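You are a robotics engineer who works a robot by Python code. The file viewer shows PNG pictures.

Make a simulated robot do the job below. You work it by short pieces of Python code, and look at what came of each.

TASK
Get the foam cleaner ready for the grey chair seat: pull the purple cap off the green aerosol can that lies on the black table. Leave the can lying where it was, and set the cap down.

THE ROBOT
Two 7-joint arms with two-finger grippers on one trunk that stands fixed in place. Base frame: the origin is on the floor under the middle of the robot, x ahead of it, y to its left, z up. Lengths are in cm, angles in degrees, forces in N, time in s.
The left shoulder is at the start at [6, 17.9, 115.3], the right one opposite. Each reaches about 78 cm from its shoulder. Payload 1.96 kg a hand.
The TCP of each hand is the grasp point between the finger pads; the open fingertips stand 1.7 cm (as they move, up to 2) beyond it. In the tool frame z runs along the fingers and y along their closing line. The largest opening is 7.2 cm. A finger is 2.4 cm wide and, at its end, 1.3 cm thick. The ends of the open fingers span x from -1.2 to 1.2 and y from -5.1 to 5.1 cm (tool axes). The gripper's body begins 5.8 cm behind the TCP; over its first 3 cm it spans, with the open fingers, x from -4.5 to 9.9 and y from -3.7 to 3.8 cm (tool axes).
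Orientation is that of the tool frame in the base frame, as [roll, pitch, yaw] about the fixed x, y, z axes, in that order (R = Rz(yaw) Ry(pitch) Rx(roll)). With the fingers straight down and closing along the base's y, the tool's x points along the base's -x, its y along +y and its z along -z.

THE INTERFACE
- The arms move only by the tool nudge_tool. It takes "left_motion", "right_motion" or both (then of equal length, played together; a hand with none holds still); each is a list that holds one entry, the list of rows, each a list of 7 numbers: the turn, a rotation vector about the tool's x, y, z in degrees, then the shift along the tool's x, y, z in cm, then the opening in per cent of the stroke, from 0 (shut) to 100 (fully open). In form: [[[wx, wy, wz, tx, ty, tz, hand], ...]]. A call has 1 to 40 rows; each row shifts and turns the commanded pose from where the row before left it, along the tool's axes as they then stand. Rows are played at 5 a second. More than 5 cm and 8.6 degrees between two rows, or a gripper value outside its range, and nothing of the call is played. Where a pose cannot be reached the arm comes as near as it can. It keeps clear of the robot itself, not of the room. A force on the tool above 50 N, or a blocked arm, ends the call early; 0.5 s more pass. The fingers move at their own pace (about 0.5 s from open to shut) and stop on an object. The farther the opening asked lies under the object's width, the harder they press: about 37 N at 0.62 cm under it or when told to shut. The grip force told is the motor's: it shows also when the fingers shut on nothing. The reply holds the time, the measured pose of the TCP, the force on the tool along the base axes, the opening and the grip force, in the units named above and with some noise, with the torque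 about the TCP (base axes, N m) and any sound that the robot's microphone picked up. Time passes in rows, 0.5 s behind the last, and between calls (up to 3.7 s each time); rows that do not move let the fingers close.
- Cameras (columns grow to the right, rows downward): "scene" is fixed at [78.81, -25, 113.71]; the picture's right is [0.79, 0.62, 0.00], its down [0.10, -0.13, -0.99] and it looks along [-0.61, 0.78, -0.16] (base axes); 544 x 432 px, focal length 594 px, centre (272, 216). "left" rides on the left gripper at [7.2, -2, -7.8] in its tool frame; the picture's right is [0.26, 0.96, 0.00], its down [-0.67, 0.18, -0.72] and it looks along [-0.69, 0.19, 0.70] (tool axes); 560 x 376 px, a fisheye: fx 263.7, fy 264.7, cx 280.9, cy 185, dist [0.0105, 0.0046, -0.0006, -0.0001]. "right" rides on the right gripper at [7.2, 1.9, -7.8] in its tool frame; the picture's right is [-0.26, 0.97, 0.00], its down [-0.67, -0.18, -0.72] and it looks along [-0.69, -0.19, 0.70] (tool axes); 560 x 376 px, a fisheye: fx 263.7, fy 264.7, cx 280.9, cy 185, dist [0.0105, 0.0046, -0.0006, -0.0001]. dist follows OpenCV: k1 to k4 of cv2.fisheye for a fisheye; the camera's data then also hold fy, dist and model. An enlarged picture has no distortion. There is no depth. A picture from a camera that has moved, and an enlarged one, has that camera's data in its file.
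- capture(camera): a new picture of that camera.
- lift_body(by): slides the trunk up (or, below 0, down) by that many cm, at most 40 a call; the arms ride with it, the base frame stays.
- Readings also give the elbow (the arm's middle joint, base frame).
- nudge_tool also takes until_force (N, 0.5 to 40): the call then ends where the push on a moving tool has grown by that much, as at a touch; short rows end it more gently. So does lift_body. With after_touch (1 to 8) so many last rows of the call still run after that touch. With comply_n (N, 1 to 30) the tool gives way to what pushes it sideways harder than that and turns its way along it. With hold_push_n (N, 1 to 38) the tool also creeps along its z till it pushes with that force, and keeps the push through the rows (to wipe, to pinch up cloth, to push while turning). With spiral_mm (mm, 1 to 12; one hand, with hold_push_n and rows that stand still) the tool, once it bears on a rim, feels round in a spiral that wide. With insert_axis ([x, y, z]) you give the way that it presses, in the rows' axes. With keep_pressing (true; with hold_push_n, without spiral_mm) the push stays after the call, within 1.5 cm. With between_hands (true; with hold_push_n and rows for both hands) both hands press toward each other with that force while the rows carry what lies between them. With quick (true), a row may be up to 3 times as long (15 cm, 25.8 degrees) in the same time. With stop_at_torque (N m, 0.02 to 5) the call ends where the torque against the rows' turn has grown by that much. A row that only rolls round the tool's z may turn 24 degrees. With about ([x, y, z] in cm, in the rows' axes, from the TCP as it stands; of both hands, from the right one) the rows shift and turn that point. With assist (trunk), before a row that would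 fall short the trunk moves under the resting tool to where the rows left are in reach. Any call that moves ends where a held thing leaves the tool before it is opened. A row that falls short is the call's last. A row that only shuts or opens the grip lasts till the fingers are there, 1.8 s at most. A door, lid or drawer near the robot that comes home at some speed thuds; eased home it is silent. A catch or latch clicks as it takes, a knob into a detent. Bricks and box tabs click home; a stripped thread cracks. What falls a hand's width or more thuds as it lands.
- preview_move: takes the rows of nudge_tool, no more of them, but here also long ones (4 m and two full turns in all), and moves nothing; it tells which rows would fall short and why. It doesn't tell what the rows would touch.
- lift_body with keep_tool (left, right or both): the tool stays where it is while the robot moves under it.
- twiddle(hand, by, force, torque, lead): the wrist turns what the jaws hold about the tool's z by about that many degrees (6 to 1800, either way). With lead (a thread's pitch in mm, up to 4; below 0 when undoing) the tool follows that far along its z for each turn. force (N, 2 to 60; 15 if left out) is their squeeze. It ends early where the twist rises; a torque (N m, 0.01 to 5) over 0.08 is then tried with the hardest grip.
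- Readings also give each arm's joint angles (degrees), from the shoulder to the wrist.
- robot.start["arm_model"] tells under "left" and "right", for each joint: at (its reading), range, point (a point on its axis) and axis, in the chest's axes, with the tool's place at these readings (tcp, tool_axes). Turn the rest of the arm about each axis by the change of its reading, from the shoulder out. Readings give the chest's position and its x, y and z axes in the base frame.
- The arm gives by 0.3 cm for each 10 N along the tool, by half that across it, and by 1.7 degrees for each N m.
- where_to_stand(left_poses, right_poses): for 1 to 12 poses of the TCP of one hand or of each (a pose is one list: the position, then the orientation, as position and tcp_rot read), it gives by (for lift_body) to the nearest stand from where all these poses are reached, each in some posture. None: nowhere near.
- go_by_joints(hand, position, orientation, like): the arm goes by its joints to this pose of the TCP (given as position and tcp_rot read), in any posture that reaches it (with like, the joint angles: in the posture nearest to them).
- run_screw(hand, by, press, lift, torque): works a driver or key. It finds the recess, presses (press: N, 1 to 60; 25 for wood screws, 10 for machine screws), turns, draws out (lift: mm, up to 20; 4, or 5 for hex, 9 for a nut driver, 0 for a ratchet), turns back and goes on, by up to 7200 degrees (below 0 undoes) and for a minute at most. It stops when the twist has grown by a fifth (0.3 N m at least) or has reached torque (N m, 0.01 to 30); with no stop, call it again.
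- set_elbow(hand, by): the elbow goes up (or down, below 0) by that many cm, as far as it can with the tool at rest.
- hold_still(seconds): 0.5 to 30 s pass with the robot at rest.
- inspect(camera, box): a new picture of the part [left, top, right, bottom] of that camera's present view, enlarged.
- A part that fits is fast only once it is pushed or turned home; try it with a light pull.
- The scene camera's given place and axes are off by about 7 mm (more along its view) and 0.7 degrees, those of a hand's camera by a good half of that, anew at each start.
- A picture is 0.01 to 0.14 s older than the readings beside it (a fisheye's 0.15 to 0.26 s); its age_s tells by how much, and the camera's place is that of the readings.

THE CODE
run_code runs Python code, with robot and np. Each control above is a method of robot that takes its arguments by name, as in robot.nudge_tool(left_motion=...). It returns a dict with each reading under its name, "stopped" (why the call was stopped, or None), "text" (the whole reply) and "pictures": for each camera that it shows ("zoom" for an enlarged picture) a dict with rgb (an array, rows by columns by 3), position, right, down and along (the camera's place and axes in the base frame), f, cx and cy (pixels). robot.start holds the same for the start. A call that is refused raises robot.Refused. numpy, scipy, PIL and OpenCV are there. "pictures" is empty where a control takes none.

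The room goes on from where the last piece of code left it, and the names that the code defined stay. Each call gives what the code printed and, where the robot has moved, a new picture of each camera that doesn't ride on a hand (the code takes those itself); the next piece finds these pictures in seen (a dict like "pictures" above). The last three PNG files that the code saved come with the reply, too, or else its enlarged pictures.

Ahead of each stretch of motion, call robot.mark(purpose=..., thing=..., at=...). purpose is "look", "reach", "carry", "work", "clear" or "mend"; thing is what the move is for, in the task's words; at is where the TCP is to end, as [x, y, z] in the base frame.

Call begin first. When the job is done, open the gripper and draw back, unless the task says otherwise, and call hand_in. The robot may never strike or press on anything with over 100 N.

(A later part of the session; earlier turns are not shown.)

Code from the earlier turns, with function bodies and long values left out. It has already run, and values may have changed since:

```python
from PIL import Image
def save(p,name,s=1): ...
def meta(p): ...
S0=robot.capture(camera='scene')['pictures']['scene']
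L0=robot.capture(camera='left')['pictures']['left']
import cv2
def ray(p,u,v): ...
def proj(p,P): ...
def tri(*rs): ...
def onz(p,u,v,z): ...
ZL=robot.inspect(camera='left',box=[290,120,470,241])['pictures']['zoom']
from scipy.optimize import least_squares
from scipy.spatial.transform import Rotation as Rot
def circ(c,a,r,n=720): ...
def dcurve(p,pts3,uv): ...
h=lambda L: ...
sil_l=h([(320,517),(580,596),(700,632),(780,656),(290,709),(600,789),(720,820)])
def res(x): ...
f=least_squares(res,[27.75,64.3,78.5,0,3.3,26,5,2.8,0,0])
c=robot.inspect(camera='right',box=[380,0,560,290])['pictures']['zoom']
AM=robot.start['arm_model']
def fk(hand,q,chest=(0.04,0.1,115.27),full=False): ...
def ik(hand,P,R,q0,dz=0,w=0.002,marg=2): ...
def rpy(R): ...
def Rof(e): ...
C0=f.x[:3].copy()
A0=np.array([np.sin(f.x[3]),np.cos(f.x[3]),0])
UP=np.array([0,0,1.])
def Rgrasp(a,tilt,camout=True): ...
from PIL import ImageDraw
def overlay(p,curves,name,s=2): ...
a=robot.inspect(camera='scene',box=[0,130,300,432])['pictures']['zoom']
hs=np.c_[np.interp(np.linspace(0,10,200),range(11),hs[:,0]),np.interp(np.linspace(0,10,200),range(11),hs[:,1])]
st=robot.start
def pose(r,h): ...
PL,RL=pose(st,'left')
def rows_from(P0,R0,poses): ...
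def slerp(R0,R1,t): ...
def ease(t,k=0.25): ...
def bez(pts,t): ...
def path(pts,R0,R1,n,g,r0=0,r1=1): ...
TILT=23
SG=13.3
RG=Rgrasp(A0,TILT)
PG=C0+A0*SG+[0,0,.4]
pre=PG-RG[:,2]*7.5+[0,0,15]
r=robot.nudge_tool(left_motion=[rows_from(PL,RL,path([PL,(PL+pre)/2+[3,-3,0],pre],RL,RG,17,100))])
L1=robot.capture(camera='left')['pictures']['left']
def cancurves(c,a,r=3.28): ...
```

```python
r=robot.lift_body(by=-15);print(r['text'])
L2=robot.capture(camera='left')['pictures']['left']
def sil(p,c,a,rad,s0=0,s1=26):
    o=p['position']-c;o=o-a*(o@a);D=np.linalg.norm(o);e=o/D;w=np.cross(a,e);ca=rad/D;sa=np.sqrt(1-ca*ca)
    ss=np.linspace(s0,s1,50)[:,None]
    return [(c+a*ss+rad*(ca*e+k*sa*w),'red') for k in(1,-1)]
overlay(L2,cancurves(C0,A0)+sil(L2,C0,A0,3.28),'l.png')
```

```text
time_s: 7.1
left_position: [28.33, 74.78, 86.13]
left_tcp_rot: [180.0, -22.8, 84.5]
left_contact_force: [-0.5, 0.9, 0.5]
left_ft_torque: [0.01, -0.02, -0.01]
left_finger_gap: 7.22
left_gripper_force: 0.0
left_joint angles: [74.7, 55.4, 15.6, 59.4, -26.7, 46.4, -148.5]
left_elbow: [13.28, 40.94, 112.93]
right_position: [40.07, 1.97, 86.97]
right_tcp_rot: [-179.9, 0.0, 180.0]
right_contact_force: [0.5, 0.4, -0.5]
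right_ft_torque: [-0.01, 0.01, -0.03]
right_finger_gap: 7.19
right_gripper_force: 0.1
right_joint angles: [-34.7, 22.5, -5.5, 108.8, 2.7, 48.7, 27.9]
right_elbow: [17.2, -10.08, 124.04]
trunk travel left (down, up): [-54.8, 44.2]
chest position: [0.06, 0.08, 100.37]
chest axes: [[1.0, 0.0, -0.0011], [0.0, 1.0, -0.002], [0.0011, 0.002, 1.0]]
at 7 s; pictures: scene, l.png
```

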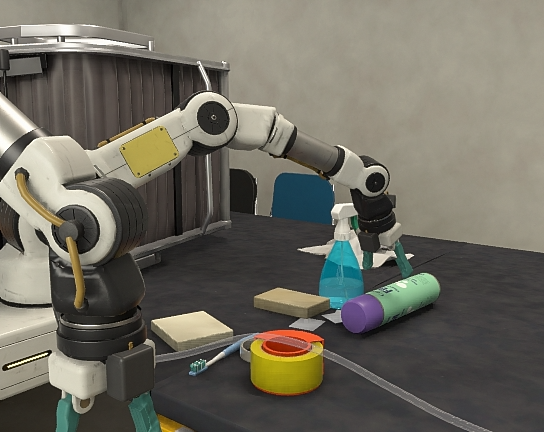

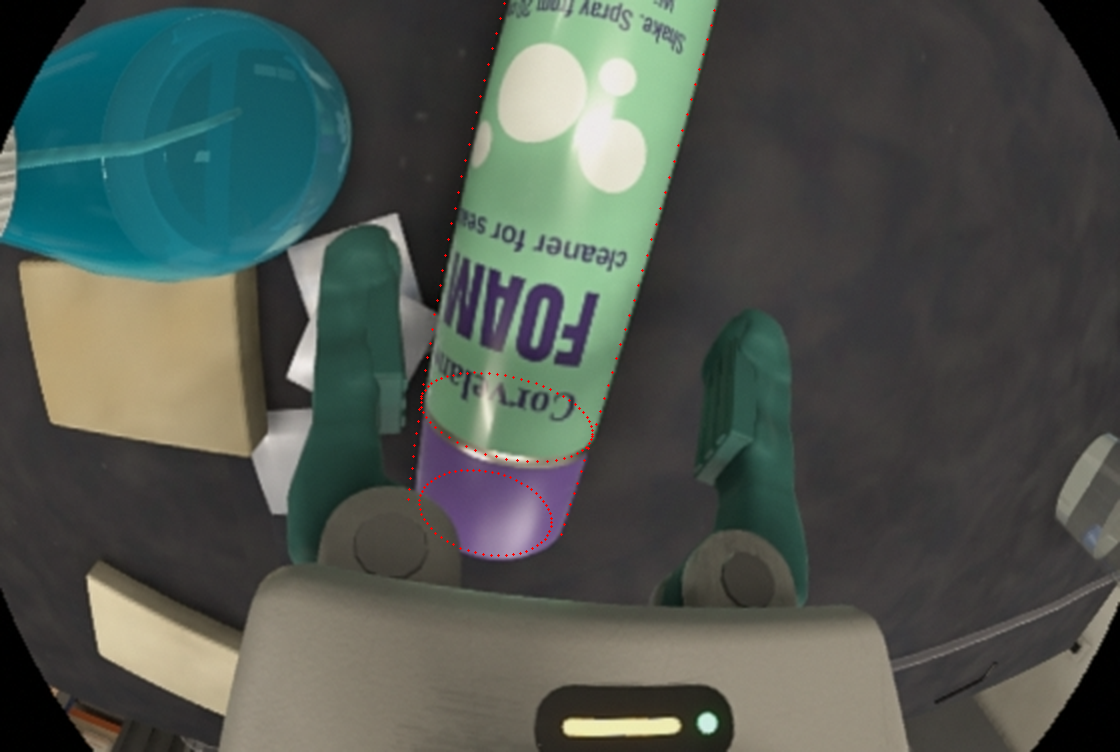

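```python
PL,RL=pose(r,'left')
def tool_pt(p,P,R,u,v,x):
    o,d=ray(p,u,v);o=R.T@(o-P);d=R.T@d;return o+d*(x-o[0])/d[0]
for (u,v) in[(390,546),(748,579)]: print(tool_pt(L2,PL,RL,u/2-.25,v/2-.25,1.4))
for (u,v) in[(362,226),(751,310)]: print(tool_pt(L2,PL,RL,u/2-.25,v/2-.25,.5))
def edges(p,rows):
    im=p['rgb'].astype(float);g=im[...,1];out=[]
    for v in rows:
        e=[]
        for (cv,_) in sil(p,C0,A0,3.28):
            q=proj(p,cv);q=q[np.argsort(q[:,1])];u0=int(round(np.interp(v,q[:,1],q[:,0])))
            seg=g[v,u0-6:u0+7];d=np.abs(np.diff(seg));k=d.argmax();lo=max(k-2,0);w=d[lo:k+3]
            e.append((u0-6+.5+(np.arange(lo,lo+len(w))*w).sum()/w.sum(),v))
        out+=e
    return out
E1=edges(L1,range(5,95,8));E2=edges(L2,range(5,135,8))
def res2(x):
    c=np.array([x[0],C0[1],x[1]]);a=np.array([np.sin(x[2]),np.cos(x[2]),0]);o=[]
    for p,uv in((L1,E1),(L2,E2),(ZL,sil_l)):
        for u,v in uv:
            oo,d=ray(p,u,v);n=np.cross(d,a);n/=np.linalg.norm(n);o.append((abs((oo-c)@n)-x[3])*(0.3 if p is ZL else 1))
    return np.array(o)
f2=least_squares(res2,[C0[0],C0[2],f.x[3],3.28]);print(f2.x,np.degrees(f2.x[2]),f2.fun.std(),f2.fun[:4],f2.fun[30:34])
print(tri(ray(L1,524/2,124/2),ray(L2,542/2,93/2)))
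```

```text
[ 1.4  -2.46 -5.33]
[ 1.4   2.2  -5.28]
[ 0.5  -4.85  2.22]
[0.5  4.88 2.37]
[27.54 78.25  0.1   3.26] 5.521725256061239 0.04722012463819696 [ 0.01 -0.03  0.02 -0.03] [-0.03  0.05 -0.04  0.04]
(array([27.53, 80.44, 79.72]), [0.03, 0.03])
at 7 s; pictures: none, as the robot has not moved
```

```python
C0=np.array([27.55,64.6,78.3]);PG=C0+A0*SG+[0,0,.55]
robot.mark(purpose='reach',thing='green aerosol can',at=[float(v) for v in PG])
rows=rows_from(PL,RL,path([PL,PG-RG[:,2]*4.5,PG],RL,RG,8,100))
print(robot.preview_move(left_motion=[rows])['text'])
r=robot.nudge_tool(left_motion=[rows],until_force=6);print(PG,r['stopped'],r['text'])
L3=robot.capture(camera='left')['pictures']['left']
overlay(L3,sil(L3,C0,A0,3.28),'l.png')
Z3=robot.inspect(camera='scene',box=[300,230,460,357])['pictures']['zoom'];save(Z3,'z.png',2)
```

```text
every row is in reach
[28.81 77.84 78.85] None time_s: 10.9
left_position: [28.91, 77.91, 78.96]
left_tcp_rot: [-179.9, -23.3, 84.5]
left_contact_force: [-1.0, 0.0, 1.0]
left_ft_torque: [0.02, 0.0, 0.07]
left_finger_gap: 7.22
left_gripper_force: 0.0
left_joint angles: [72.7, 72.8, 14.8, 40.8, -27.2, 46.6, -151.2]
left_elbow: [14.86, 43.11, 105.22]
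right_position: [40.07, 1.96, 86.92]
right_tcp_rot: [-179.8, 0.0, 180.0]
right_contact_force: [0.6, 0.1, -0.6]
right_ft_torque: [0.01, 0.04, -0.02]
right_finger_gap: 7.19
right_gripper_force: 0.1
right_joint angles: [-34.7, 22.6, -5.5, 108.9, 2.7, 48.7, 27.9]
right_elbow: [17.2, -10.08, 124.04]
left joints allow a turn about the tool's z of: [20.0, -340.0]
trunk travel left (down, up): [-54.8, 44.2]
chest position: [0.06, 0.08, 100.37]
chest axes: [[1.0, 0.0001, -0.0011], [-0.0001, 1.0, -0.002], [0.0011, 0.002, 1.0]]
at 11 s; pictures: scene, l.png, z.png
```

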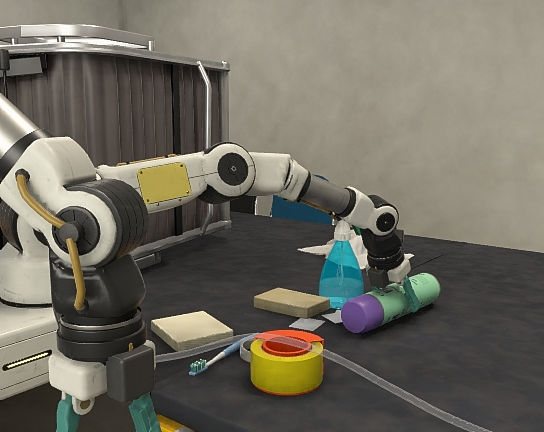

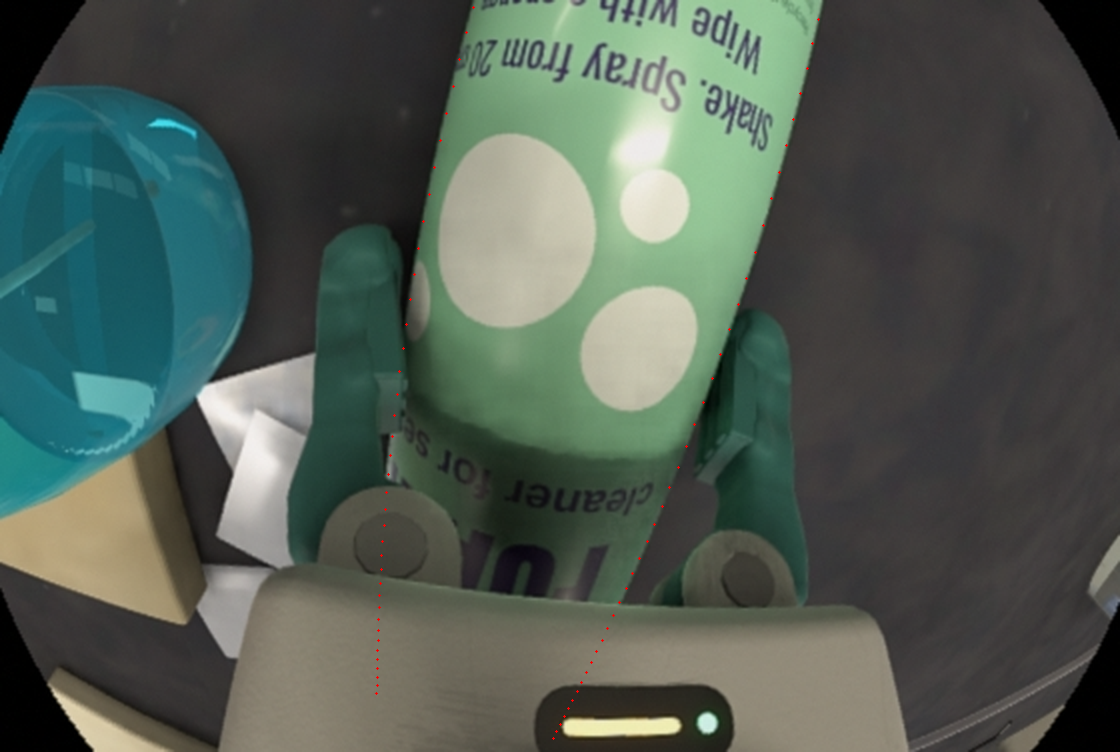

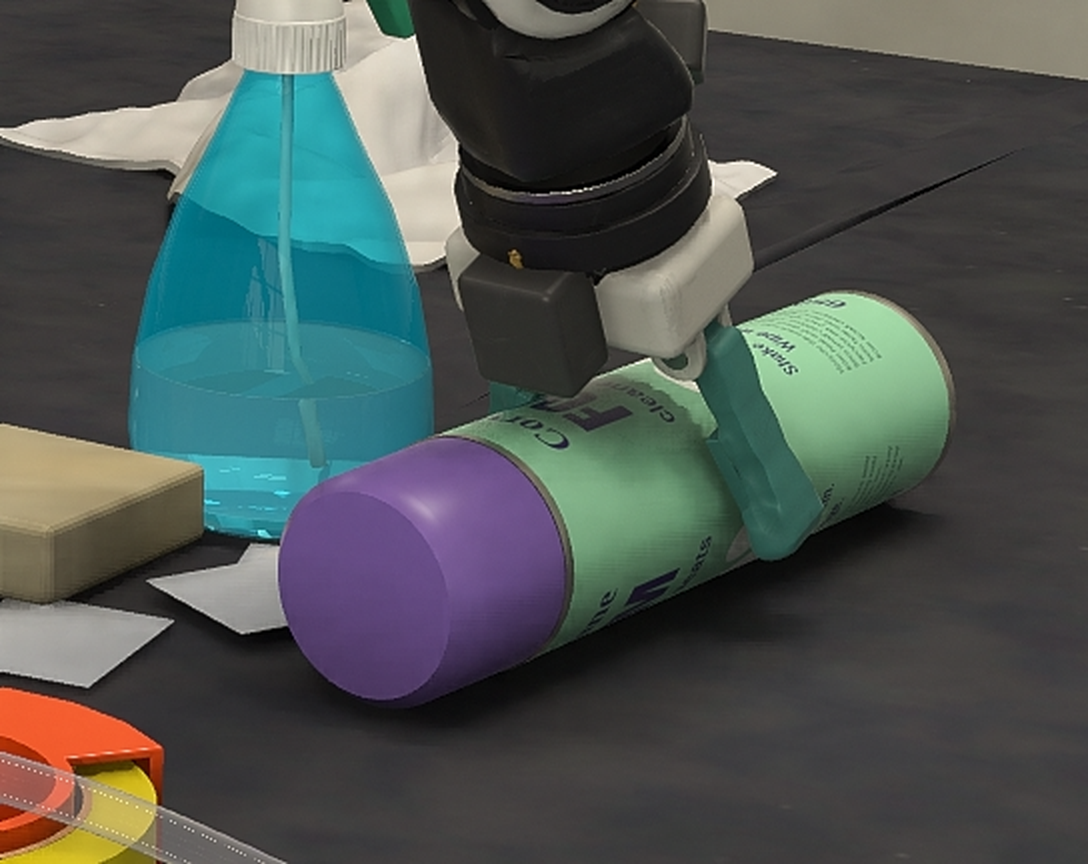

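```python
r=robot.nudge_tool(left_motion=[[[0,0,0,0,0,0,0]]]);print(r['text'])
L4=robot.capture(camera='left')['pictures']['left']
overlay(L4,sil(L4,C0,A0,3.28),'l.png')
Z4=robot.inspect(camera='scene',box=[300,230,460,357])['pictures']['zoom'];save(Z4,'z.png',2)
PGm,RGm=pose(r,'left')
def axis(az,pitch): 
    az,p=np.radians([az,pitch]);return np.array([np.cos(az)*np.cos(p),np.sin(az)*np.cos(p),-np.sin(p)])
def Rcap(a,n,phi):
    n=n-a*(n@a);n/=np.linalg.norm(n);p=np.radians(phi);z=a*np.cos(p)+n*np.sin(p);x=-(n*np.cos(p)-a*np.sin(p));return np.c_[x,np.cross(z,x),z]
qR=np.array(r['right_joint angles']);qL=np.array(r['left_joint angles'])
for phi in(25,30):
  for P in([41,35,77.9],[43,35,77.9]):
    print('set',phi,P,ik('right',np.array(P),Rcap(-UP,axis(56,0),phi),qR,-15))
for az,pit,cp in[(84.5,0,[36,34,95]),(84.5,23,[36,34,96]),(70,23,[33,34,96]),(70,0,[33,36,94]),(75,15,[31,38,95])]:
    a=axis(az,pit);side=np.cross(a,UP);side/=np.linalg.norm(side);up=np.cross(side,a)
    Rl=Rgrasp(axis(az,0),TILT-pit);Pl=np.array(cp)+a*SG+up*.6
    q,e=ik('left',Pl,Rl,qL,-15);print(az,pit,'L',Pl,q,round(e,2),fk('left',q,np.array([0,0,100.3]),True)[2][[3,5]].ravel())
    for b in(0,45,90):
        n=up*np.cos(np.radians(b))+side*np.sin(np.radians(b))
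        q,e=ik('right',cp+a*2,Rcap(a,n,28),qR,-15);print('   R',b,q,round(e,2),fk('right',q,np.array([0,0,100.3]),True)[2][[3,5]].ravel())
```

```text
time_s: 11.9
left_position: [28.87, 77.91, 78.97]
left_tcp_rot: [-179.8, -23.3, 84.5]
left_contact_force: [-2.5, 0.4, 0.8]
left_mean force: [-1.74, 0.53, 0.95]
left_ft_torque: [0.0, 0.08, -0.05]
left_finger_gap: 7.04
left_gripper_force: 36.0
left_joint angles: [72.5, 73.1, 14.7, 40.1, -27.3, 46.9, -151.1]
left_elbow: [14.64, 43.13, 105.04]
right_position: [40.25, 1.97, 87.03]
right_tcp_rot: [-179.8, 0.0, 180.0]
right_contact_force: [0.0, -0.4, 0.1]
right_mean force: [0.03, 0.27, -0.22]
right_ft_torque: [0.0, 0.0, -0.03]
right_finger_gap: 7.19
right_gripper_force: 0.0
right_joint angles: [-34.7, 22.6, -5.5, 108.8, 2.7, 48.7, 27.8]
right_elbow: [17.25, -10.21, 123.95]
left joints allow a turn about the tool's z of: [20.0, -340.0]
trunk travel left (down, up): [-54.8, 44.2]
chest position: [0.04, 0.09, 100.36]
chest axes: [[1.0, 0.0001, -0.0009], [-0.0001, 1.0, -0.0021], [0.0009, 0.0021, 1.0]]
set 25 [41, 35, 77.9] (array([-54.49,  68.8 ,   4.57,  50.  ,  -6.65,  36.47,   3.69]), np.float64(0.0022687746809328447))
set 25 [43, 35, 77.9] (array([-53.22,  72.92,   4.3 ,  42.14,  -4.83,  40.15,   0.58]), np.float64(0.0033136892050332476))
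set 30 [41, 35, 77.9] (array([-53.95,  65.55,   5.06,  57.8 ,  -8.92,  27.03,   5.7 ]), np.float64(0.0015233507638277336))
set 30 [43, 35, 77.9] (array([-52.23,  68.82,   5.6 ,  51.53,  -7.38,  29.98,   2.28]), np.float64(0.00203138326418419))
84.5 0 L [37.27 47.24 95.6 ] [  57.08   13.34   23.49  108.53  -31.05   48.02 -111.56] 0.0 [ 12.14  24.72 125.91  36.53  39.83 112.94]
   R 0 [-46.47  63.93   8.51  80.03 -33.96 -83.58  14.28] 0.0 [ 23.28   0.98 109.15  34.56  19.37  86.2 ]
   R 45 [-47.66  56.16  14.98  91.92 -11.67 -74.98  42.28] 0.0 [ 21.61   0.5  112.61  28.35  19.97  88.79]
   R 90 [-44.95  45.93  21.92  98.51   4.94 -53.4   71.44] 0.0 [ 20.31  -1.86 116.82  25.78  20.21  95.03]
84.5 23 L [37.2  46.42 91.36] [  42.74   21.88    0.24  102.51   -0.06   53.   -137.99] 1.63 [ 15.67  26.64 124.14  36.17  45.43 109.35]
   R 0 [-40.86  49.69  13.21  91.71 -42.91 -58.03  17.41] 0.0 [ 22.61  -2.56 115.24  34.34  17.09  93.61]
   R 45 [-47.    42.9   14.49  99.18  -9.25 -47.93  36.7 ] 0.0 [ 19.49  -2.23 117.84  28.23  18.69  95.99]
   R 90 [-55.15  36.4   10.1   96.21  25.38 -24.74  52.8 ] 0.0 [ 16.13  -2.32 120.05  25.89  21.37 101.74]
70 23 L [37.27 45.72 91.36] [  42.01   21.25    0.28  103.33   -0.08   53.   -151.71] 1.52 [ 15.59  26.34 124.29  36.31  44.81 109.41]
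   R 0 [-54.83  44.12   5.58 101.43 -13.17 -60.3    3.63] 0.0 [ 17.89  -0.48 117.33  27.18  18.03  93.61]
   R 45 [-65.86  40.78   2.71 101.38  22.16 -52.36  25.54] 0.0 [ 14.05   0.48 118.53  21.67  21.11  95.99]
   R 90 [-69.72  36.79   2.3   94.85  60.67 -34.96  33.69] 0.0 [ 12.35  -0.26 119.89  20.07  24.29 101.74]
70 0 L [37.55 48.5  94.6 ] [  61.65   14.04   24.75  109.84  -27.6    40.58 -130.05] 0.0 [ 11.75  25.4  125.8   35.    41.5  111.94]
   R 0 [-59.59  63.39   2.25  83.15  -9.28 -84.55   3.53] 0.0 [ 18.8    4.17 109.36  27.97  22.18  85.2 ]
   R 45 [-64.55  58.43   5.95  87.36  15.78 -77.74  33.93] 0.0 [ 16.25   4.5  111.56  22.1   24.32  87.79]
   R 90 [-64.52  49.    10.23  91.3   34.41 -59.1   61.82] 0.0 [ 15.09   2.61 115.5   19.67  25.2   94.03]
75 15 L [34.37 50.56 92.14] [  69.36   22.37   26.02  101.6   -17.14   52.32 -140.81] 0.0 [ 11.97  29.42 124.16  33.65  47.94 110.79]
   R 0 [-57.78  54.16   6.25  89.8  -15.6  -66.64   4.32] 0.0 [ 18.34   2.36 113.37  26.72  22.07  90.28]
   R 45 [-66.    49.85   5.9   92.08  16.07 -59.27  28.97] 0.0 [ 14.89   2.96 115.13  20.86  24.33  92.78]
   R 90 [-69.56  43.72   5.82  89.28  46.56 -39.94  46.28] 0.0 [ 12.97   1.87 117.48  18.79  26.56  98.81]
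at 12 s; pictures: scene, l.png, z.png
```

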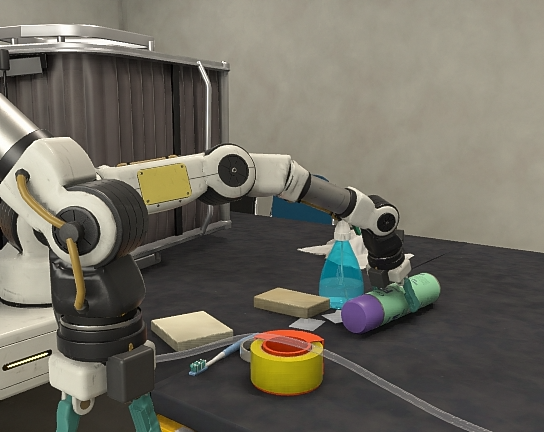

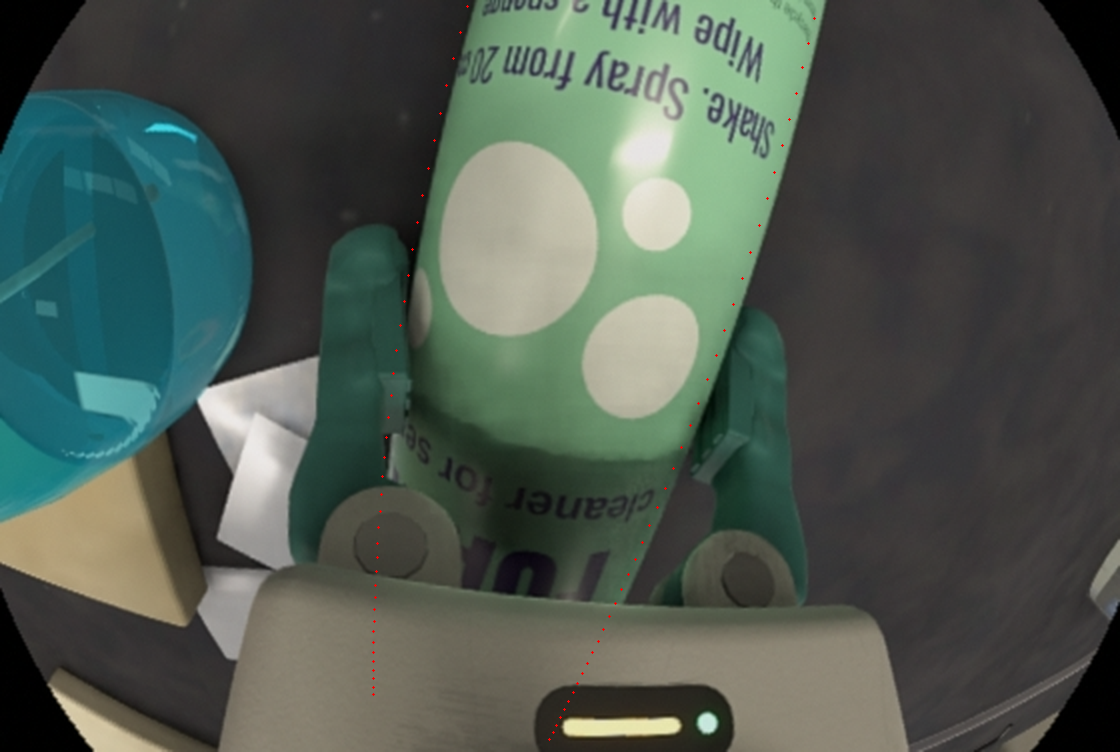

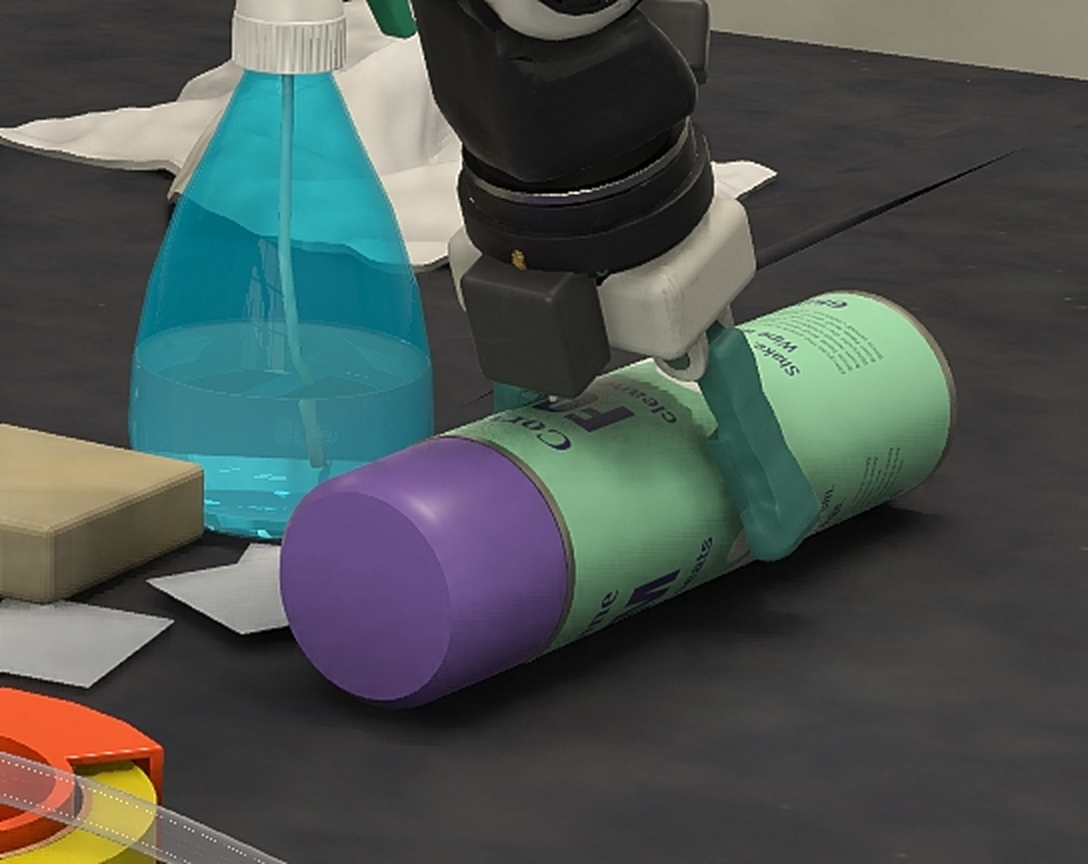

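```python
PR,RR=pose(r,'right')
PHI=35
CH=np.array([39,37,92.]);side=np.cross(A0,UP)
PH=CH+(PG-C0);RC=Rcap(A0,side,PHI)
preR=CH-A0*4-RC[:,2]*2.5
P1=PG+np.array([.4,-1.2,4.5])
lift=path([PG,PG+[0,0,2.5],P1],RG,RG,5,0)
N=20
carry=path([P1,P1+[2,-6,9],PH],RG,RG,N,0)
reach=path([PR,(PR+preR)/2+[0,0,2],preR],RR,RC,N,100)
print(robot.preview_move(left_motion=[rows_from(PG,RG,lift+carry)],right_motion=[rows_from(PR,RR,[(PR,RR,100)]*5+reach)])['text'])
robot.mark(purpose='carry',thing='green aerosol can',at=[float(v) for v in PH])
r=robot.nudge_tool(left_motion=[rows_from(PG,RG,lift)]);print(r['stopped'],r['text'])
L5=robot.capture(camera='left')['pictures']['left'];save(L5,'l.png',2)
Z5=robot.inspect(camera='scene',box=[300,210,460,337])['pictures']['zoom'];save(Z5,'z.png',2)
```

```text
every row is in reach
None time_s: 13.3
left_position: [29.16, 76.71, 83.18]
left_tcp_rot: [-179.8, -23.2, 84.5]
left_contact_force: [-0.4, -0.5, -5.6]
left_ft_torque: [-0.07, 0.02, 0.02]
left_finger_gap: 7.04
left_gripper_force: 36.4
left_joint angles: [72.9, 63.9, 14.8, 49.2, -26.9, 47.5, -149.6]
left_elbow: [14.46, 41.76, 109.44]
right_position: [40.26, 2.01, 87.03]
right_tcp_rot: [-179.8, 0.0, 180.0]
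right_contact_force: [0.7, 0.1, -0.4]
right_ft_torque: [-0.01, -0.02, -0.03]
right_finger_gap: 7.19
right_gripper_force: 0.0
right_joint angles: [-34.7, 22.5, -5.5, 108.9, 2.7, 48.7, 27.8]
right_elbow: [17.29, -10.39, 124.17]
left joints allow a turn about the tool's z of: [30.0, -350.0]
trunk travel left (down, up): [-54.8, 44.2]
chest position: [0.13, 0.21, 100.26]
chest axes: [[1.0, 0.0, -0.0015], [0.0, 1.0, -0.0028], [0.0015, 0.0028, 1.0]]
at 13 s; pictures: scene, l.png, z.png
```

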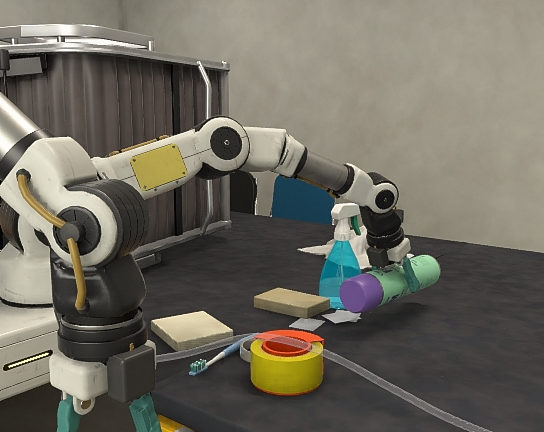

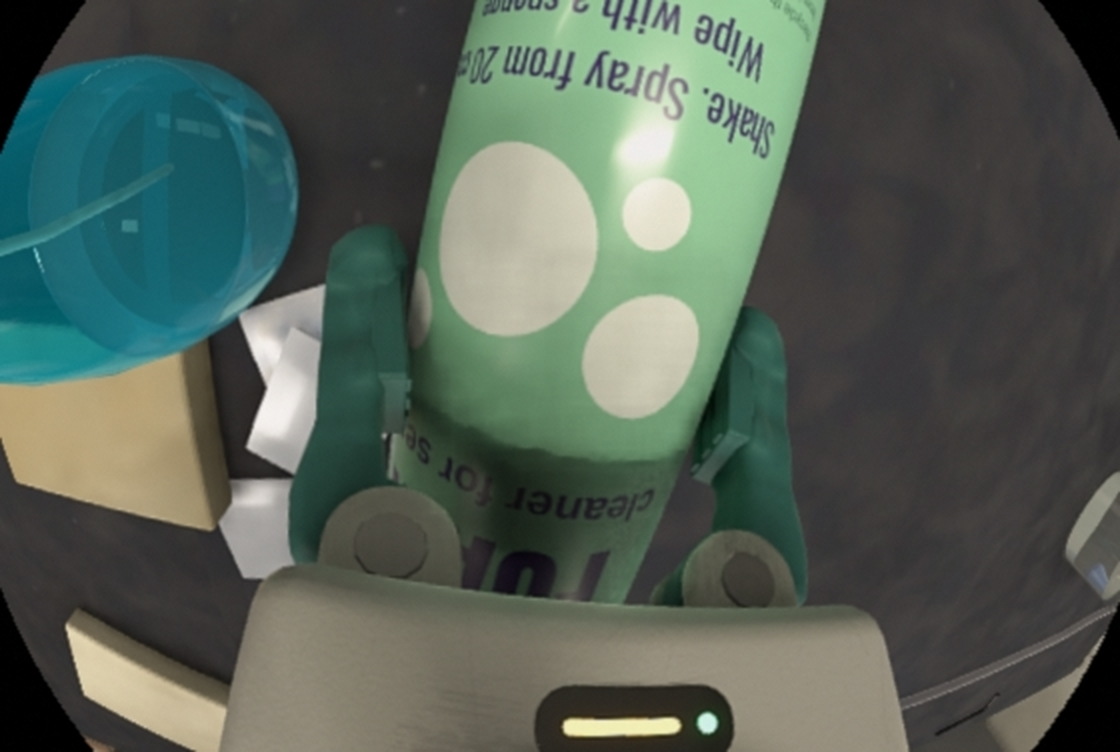

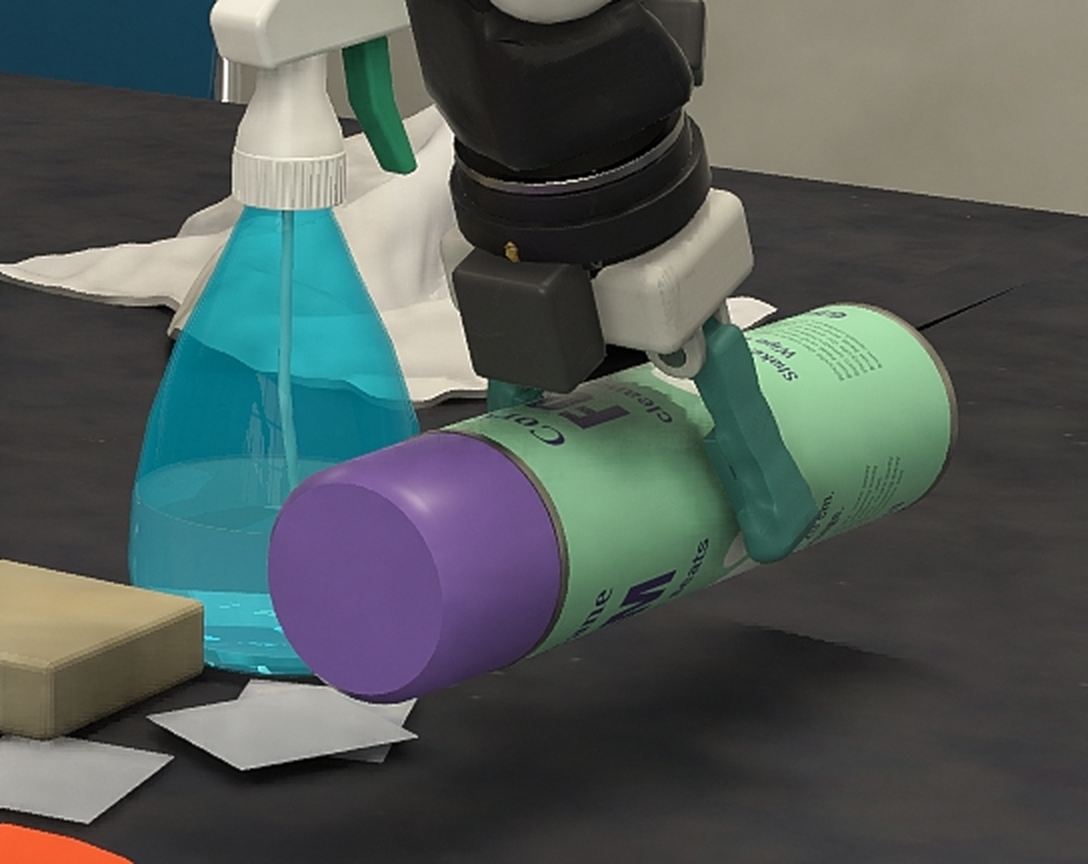

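```python
PR,RR=pose(r,'right')
r=robot.nudge_tool(left_motion=[rows_from(P1,RG,carry)],right_motion=[rows_from(PR,RR,reach)]);print(r['stopped'],r['text']);print(PH,preR,rpy(RC))
R6=robot.capture(camera='right')['pictures']['right']
PL,RL=pose(r,'left')
c_t=RGm.T@(C0+[.08,0,0]-PGm);a_t=RGm.T@A0
Cn=PL+RL@c_t;An=RL@a_t;print(Cn,An)
overlay(R6,cancurves(Cn,An)+sil(R6,Cn,An,3.28),'r.png')
Z6=robot.inspect(camera='scene',box=[220,180,400,323])['pictures']['zoom'];overlay(Z6,cancurves(Cn,An),'z.png')
```

```text
stopped in row 15 (left hand): the held thing left the tool; the commanded pose is now the measured one time_s: 16.9
left_position: [36.66, 58.34, 91.83]
left_tcp_rot: [179.9, -23.5, 84.5]
left_contact_force: [-0.3, 0.5, -0.5]
left_ft_torque: [0.02, 0.01, -0.01]
left_finger_gap: 0.01
left_gripper_force: 29.7
left_joint angles: [58.2, 28.6, 13.2, 93.4, -30.1, 43.0, -123.7]
left_elbow: [14.94, 30.92, 122.2]
right_position: [37.54, 24.64, 91.69]
right_tcp_rot: [108.8, 5.7, 147.3]
right_contact_force: [-0.8, 0.0, 0.1]
right_ft_torque: [-0.02, 0.05, 0.05]
right_finger_gap: 7.19
right_gripper_force: 0.0
right_joint angles: [11.2, 72.6, 77.1, 120.6, 16.7, -47.7, 3.9]
right_elbow: [32.1, -19.48, 107.59]
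left joints allow a turn about the tool's z of: [60.0, -350.0]
right joints allow a turn about the tool's z of: [100.0, -310.0]
trunk travel left (down, up): [-54.8, 44.2]
chest position: [0.1, 0.14, 100.27]
chest axes: [[1.0, 0.0, -0.0014], [0.0, 1.0, -0.0016], [0.0014, 0.0016, 1.0]]
heard: thud, thud
stopped in row 15 (left hand): the held thing left the tool; the commanded pose is now the measured one
[40.26 50.24 92.55] [37.   31.12 92.  ] [ 90.     0.   139.55]
[35.4  45.03 91.11] [0.1 1.  0. ]
at 17 s; pictures: scene, r.png, z.png
```

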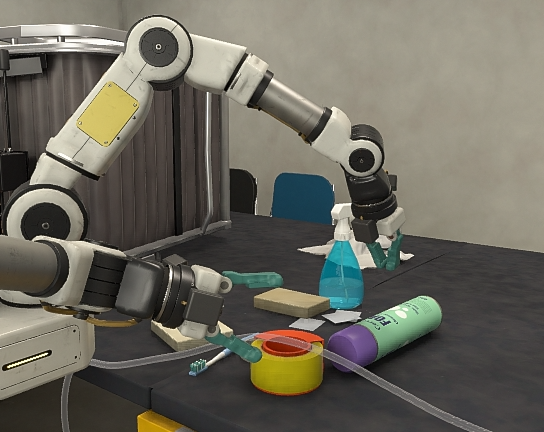

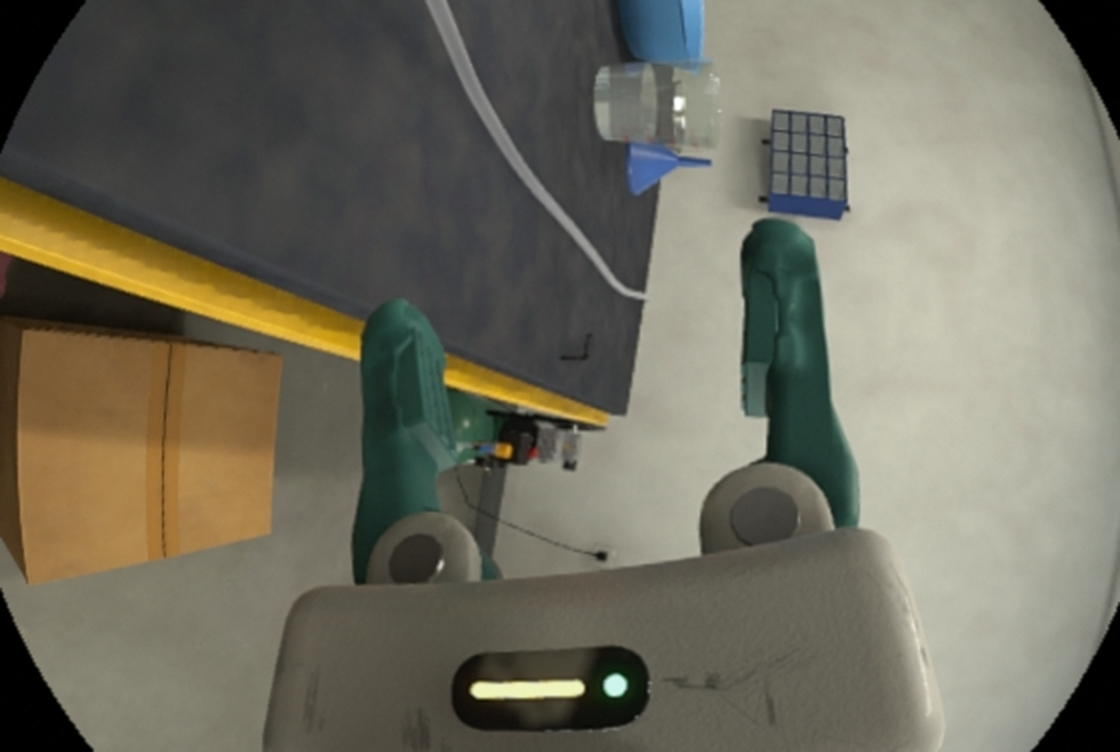

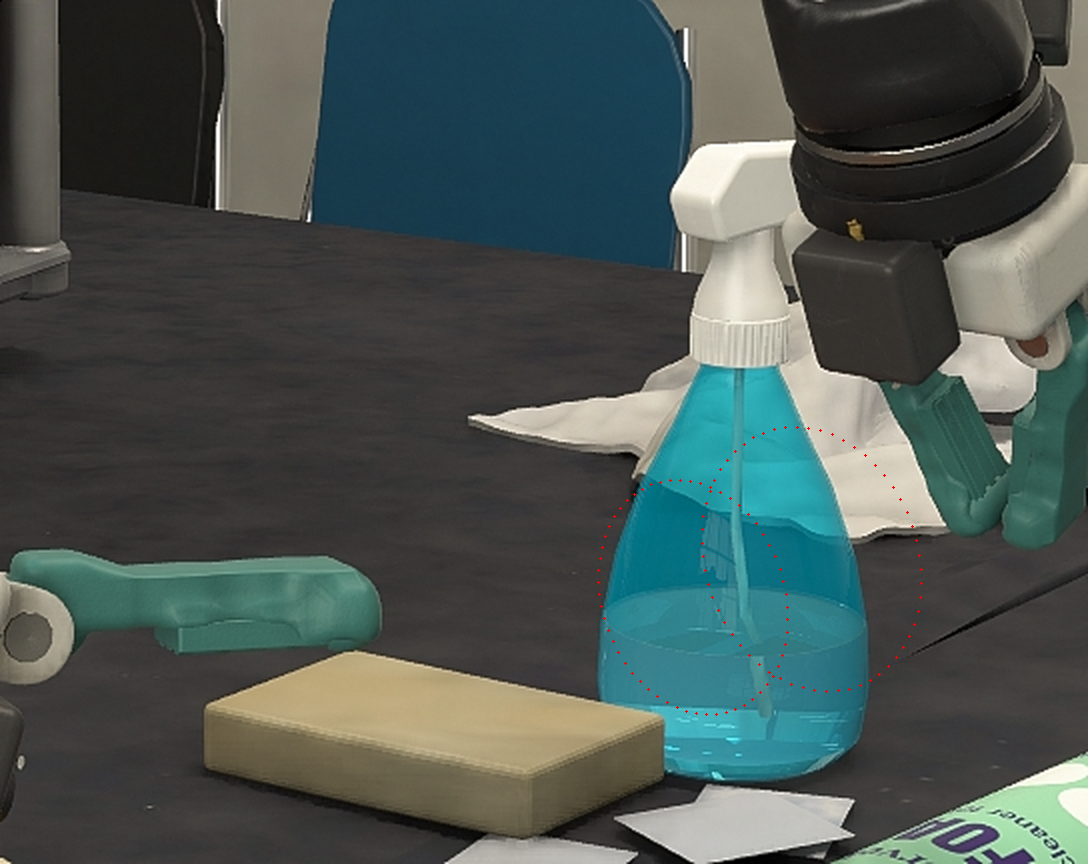

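```python
S7=robot.capture(camera='scene')['pictures']['scene']
L7=robot.capture(camera='left')['pictures']['left'];save(L7,'l.png',2)
Z7=robot.inspect(camera='scene',box=[300,270,460,397])['pictures']['zoom'];save(Z7,'z.png',2)
a7=robot.inspect(camera='scene',box=[170,300,370,432])['pictures']['zoom'];save(a7,'a.png',2)
def shift(A,B,box):
    g=lambda p:cv2.cvtColor(np.asarray(p['rgb']).astype(np.uint8),cv2.COLOR_RGB2GRAY)[box[1]:box[3],box[0]:box[2]].astype(np.float32)
    w=np.eye(2,3,dtype=np.float32);cc,w=cv2.findTransformECC(g(A),g(B),w,cv2.MOTION_TRANSLATION);return w[:,2],round(cc,3)
for box in([240,10,380,60],[215,100,300,175],[220,235,320,295]): print(shift(L3,L4,box),shift(L4,L5,box))
print(shift(seen['scene'],S7,[325,290,445,375]))
```

```text
(array([1.17, 3.92], dtype=float32), 0.988) (array([-0.01,  0.03], dtype=float32), 0.998)
(array([0.7, 4.2], dtype=float32), 0.987) (array([-0.02,  0.31], dtype=float32), 0.986)
(array([0.72, 2.96], dtype=float32), 0.992) (array([ 0.09, -0.03], dtype=float32), 0.997)
(array([-0.,  0.], dtype=float32), 1.0)
at 17 s; pictures: l.png, z.png, a.png
```

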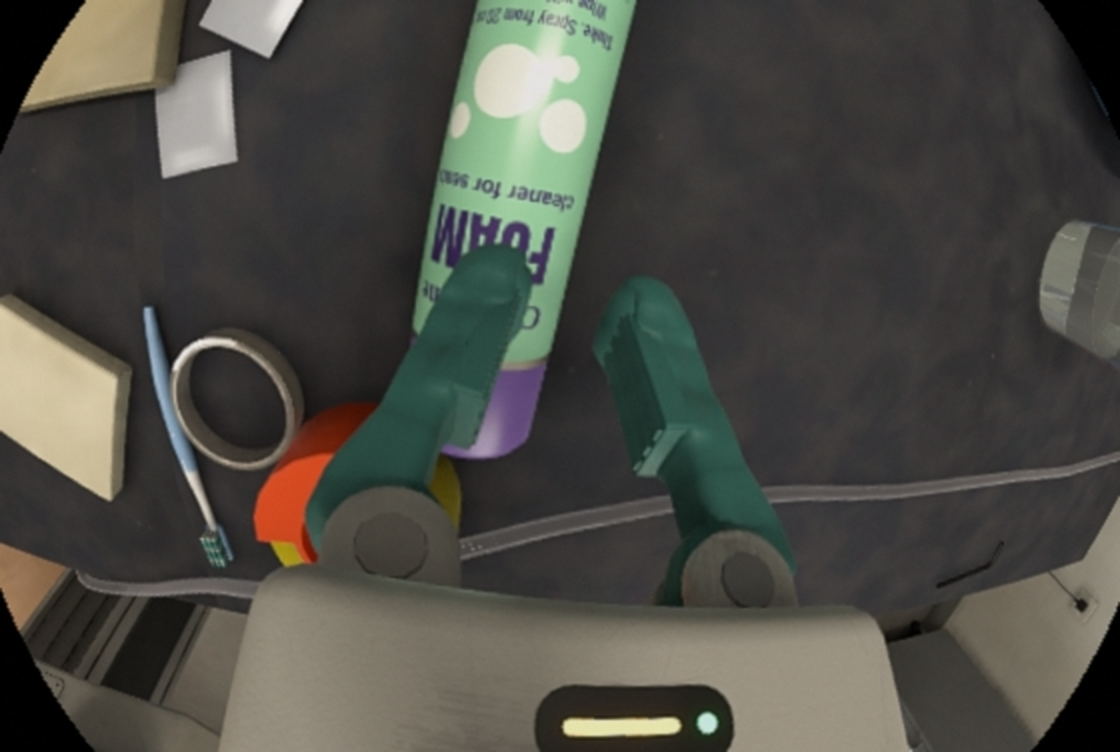

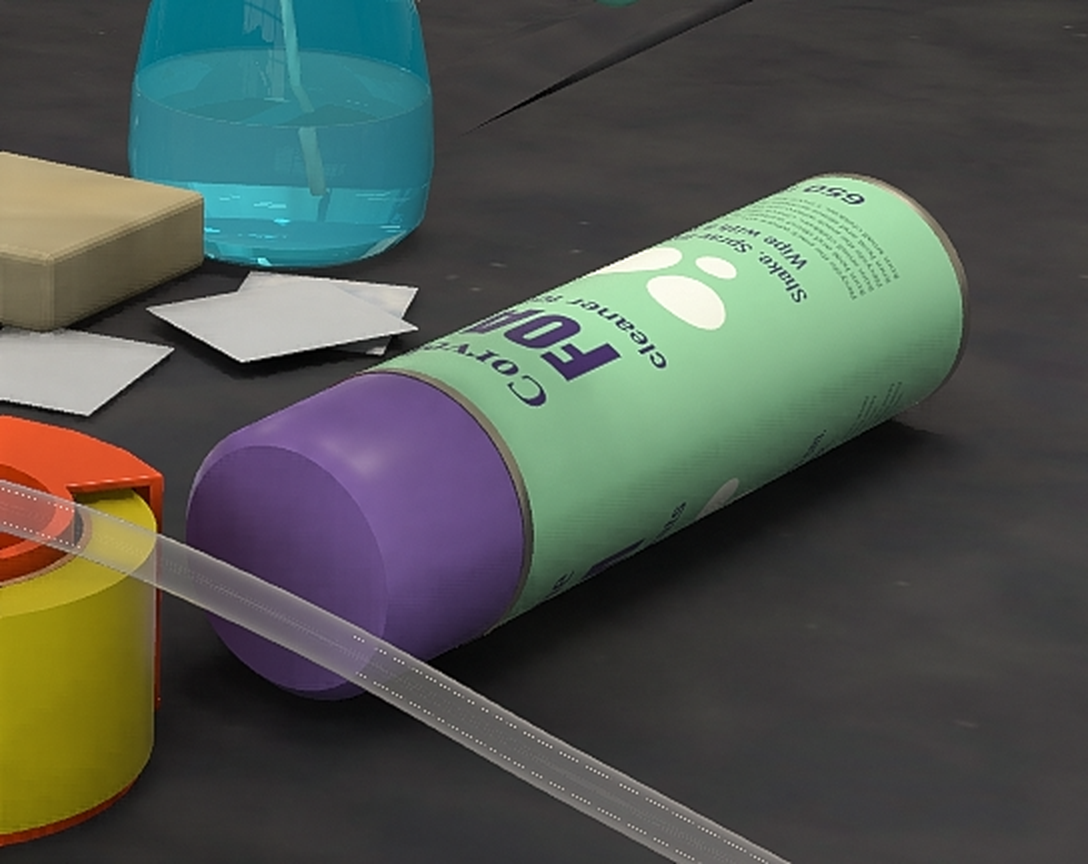

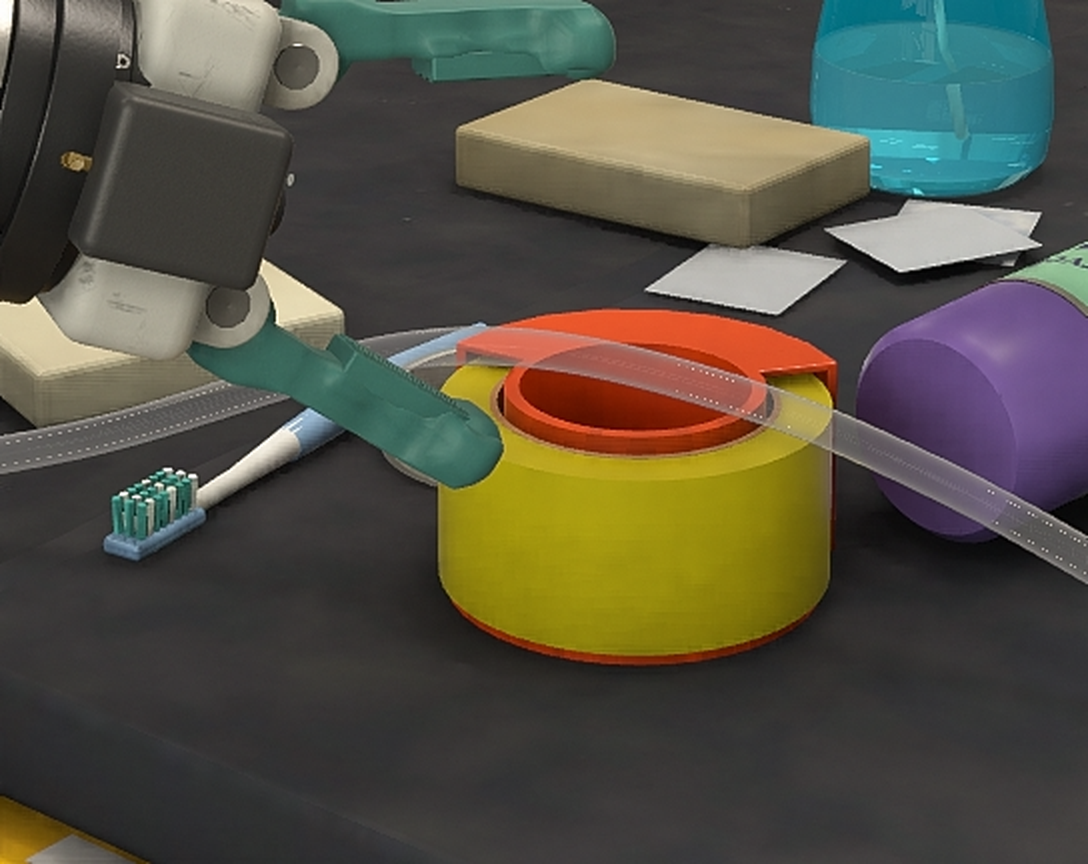

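```python
r=robot.hold_still(seconds=0.5);print(r['text'])
L7=robot.capture(camera='left')['pictures']['left']
Z7b=robot.inspect(camera='scene',box=[300,270,460,397])['pictures']['zoom'];print(shift(Z7,Z7b,[90,80,490,350]))
sil_s7=h([(420,343),(600,262),(780,187),(560,595),(720,511),(900,412)])
sil_l7=h([(476,10),(457,100),(438,200),(418,300),(633,10),(613,100),(589,200),(564,300)])
face_s7=h([(188,540),(215,470),(280,446),(350,490),(387,590),(365,670),(310,691),(225,645)])
rim_s7=h([(385,373),(450,395),(500,450),(523,520),(510,605)])
rim_l7=h([(510,368),(530,368),(543,364)])
bot_s7=h([(850,173),(915,200),(955,255),(969,320),(945,385)])
def res7(x):
    c=np.array([x[0],x[1],78.3]);a=np.array([np.sin(x[2]),np.cos(x[2]),0]);rr=3.27
    Zs=dict(Z7);Zs['position']=Z7['position']+x[3]*Z7['right']+x[4]*Z7['down'];o=[]
    for p,uv in((Zs,sil_s7),(L7,sil_l7)):
        for u,v in uv:
            oo,d=ray(p,u,v);n=np.cross(d,a);n/=np.linalg.norm(n);o.append((abs((oo-c)@n)-rr)*15)
    o+=dcurve(Zs,circ(c,a,2.8),face_s7)+dcurve(Zs,circ(c+a*4.7,a,rr),rim_s7)+dcurve(L7,circ(c+a*4.7,a,rr),rim_l7)+dcurve(Zs,circ(c+a*26.07,a,rr),bot_s7)
    return np.array(o+[x[3],x[4]])
f7=least_squares(res7,[35,50,.1,0,0]);print(f7.x,np.degrees(f7.x[2]),f7.fun.std())
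C7=np.array([*f7.x[:2],78.3]);A7=np.array([np.sin(f7.x[2]),np.cos(f7.x[2]),0])
overlay(L7,cancurves(C7,A7)+sil(L7,C7,A7,3.27),'l.png')
hs=np.array([(0,503),(100,532),(200,575),(300,625),(400,680),(550,765),(700,850)])/2
hs=np.c_[np.interp(np.linspace(0,6,300),range(7),hs[:,0]),np.interp(np.linspace(0,6,300),range(7),hs[:,1])]
for uv in[(470,548),(520,535),(580,520),(660,507)]:
    print(min((tri(ray(L7,uv[0]/2,uv[1]/2),ray(Z7,*w)) for w in hs),key=lambda t:t[1][0]))
a=robot.inspect(camera='scene',box=[190,260,310,370])['pictures']['zoom'];save(a,'a.png',2)
b=robot.inspect(camera='right',box=[160,90,440,310])['pictures']['zoom'];save(b,'b.png',2)
```

```text
time_s: 17.4
left_position: [36.68, 58.34, 91.82]
left_tcp_rot: [179.9, -23.5, 84.5]
left_contact_force: [-0.6, -0.9, 0.0]
left_mean force: [0.34, 0.24, -0.07]
left_ft_torque: [0.02, 0.01, -0.05]
left_finger_gap: 0.01
left_gripper_force: 34.0
left_joint angles: [58.2, 28.6, 13.2, 93.3, -30.1, 43.1, -123.7]
left_elbow: [14.94, 30.92, 122.2]
right_position: [37.55, 24.65, 91.65]
right_tcp_rot: [108.7, 5.7, 147.4]
right_contact_force: [1.2, -0.6, 0.4]
right_mean force: [-0.35, 0.24, 0.11]
right_ft_torque: [0.01, 0.0, -0.02]
right_finger_gap: 7.19
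right_gripper_force: 0.1
right_joint angles: [11.2, 72.6, 77.0, 120.6, 16.5, -47.6, 4.0]
right_elbow: [32.33, -19.71, 107.77]
trunk travel left (down, up): [-54.8, 44.2]
chest position: [0.12, 0.14, 100.26]
chest axes: [[1.0, 0.0, -0.0016], [0.0, 1.0, -0.0016], [0.0016, 0.0016, 1.0]]
(array([0., 0.], dtype=float32), 1.0)
[34.6  49.01  0.08  0.06  0.09] 4.6743529085687525 0.7665899681744113
(array([35.18, 43.  , 80.69]), [0.0, 0.0])
(array([37.8 , 43.5 , 79.95]), [0.01, 0.01])
(array([41.16, 43.93, 78.89]), [0.0, 0.0])
(array([46.23, 44.04, 77.55]), [0.0, 0.0])
at 17 s; pictures: scene, l.png, a.png, b.png
```

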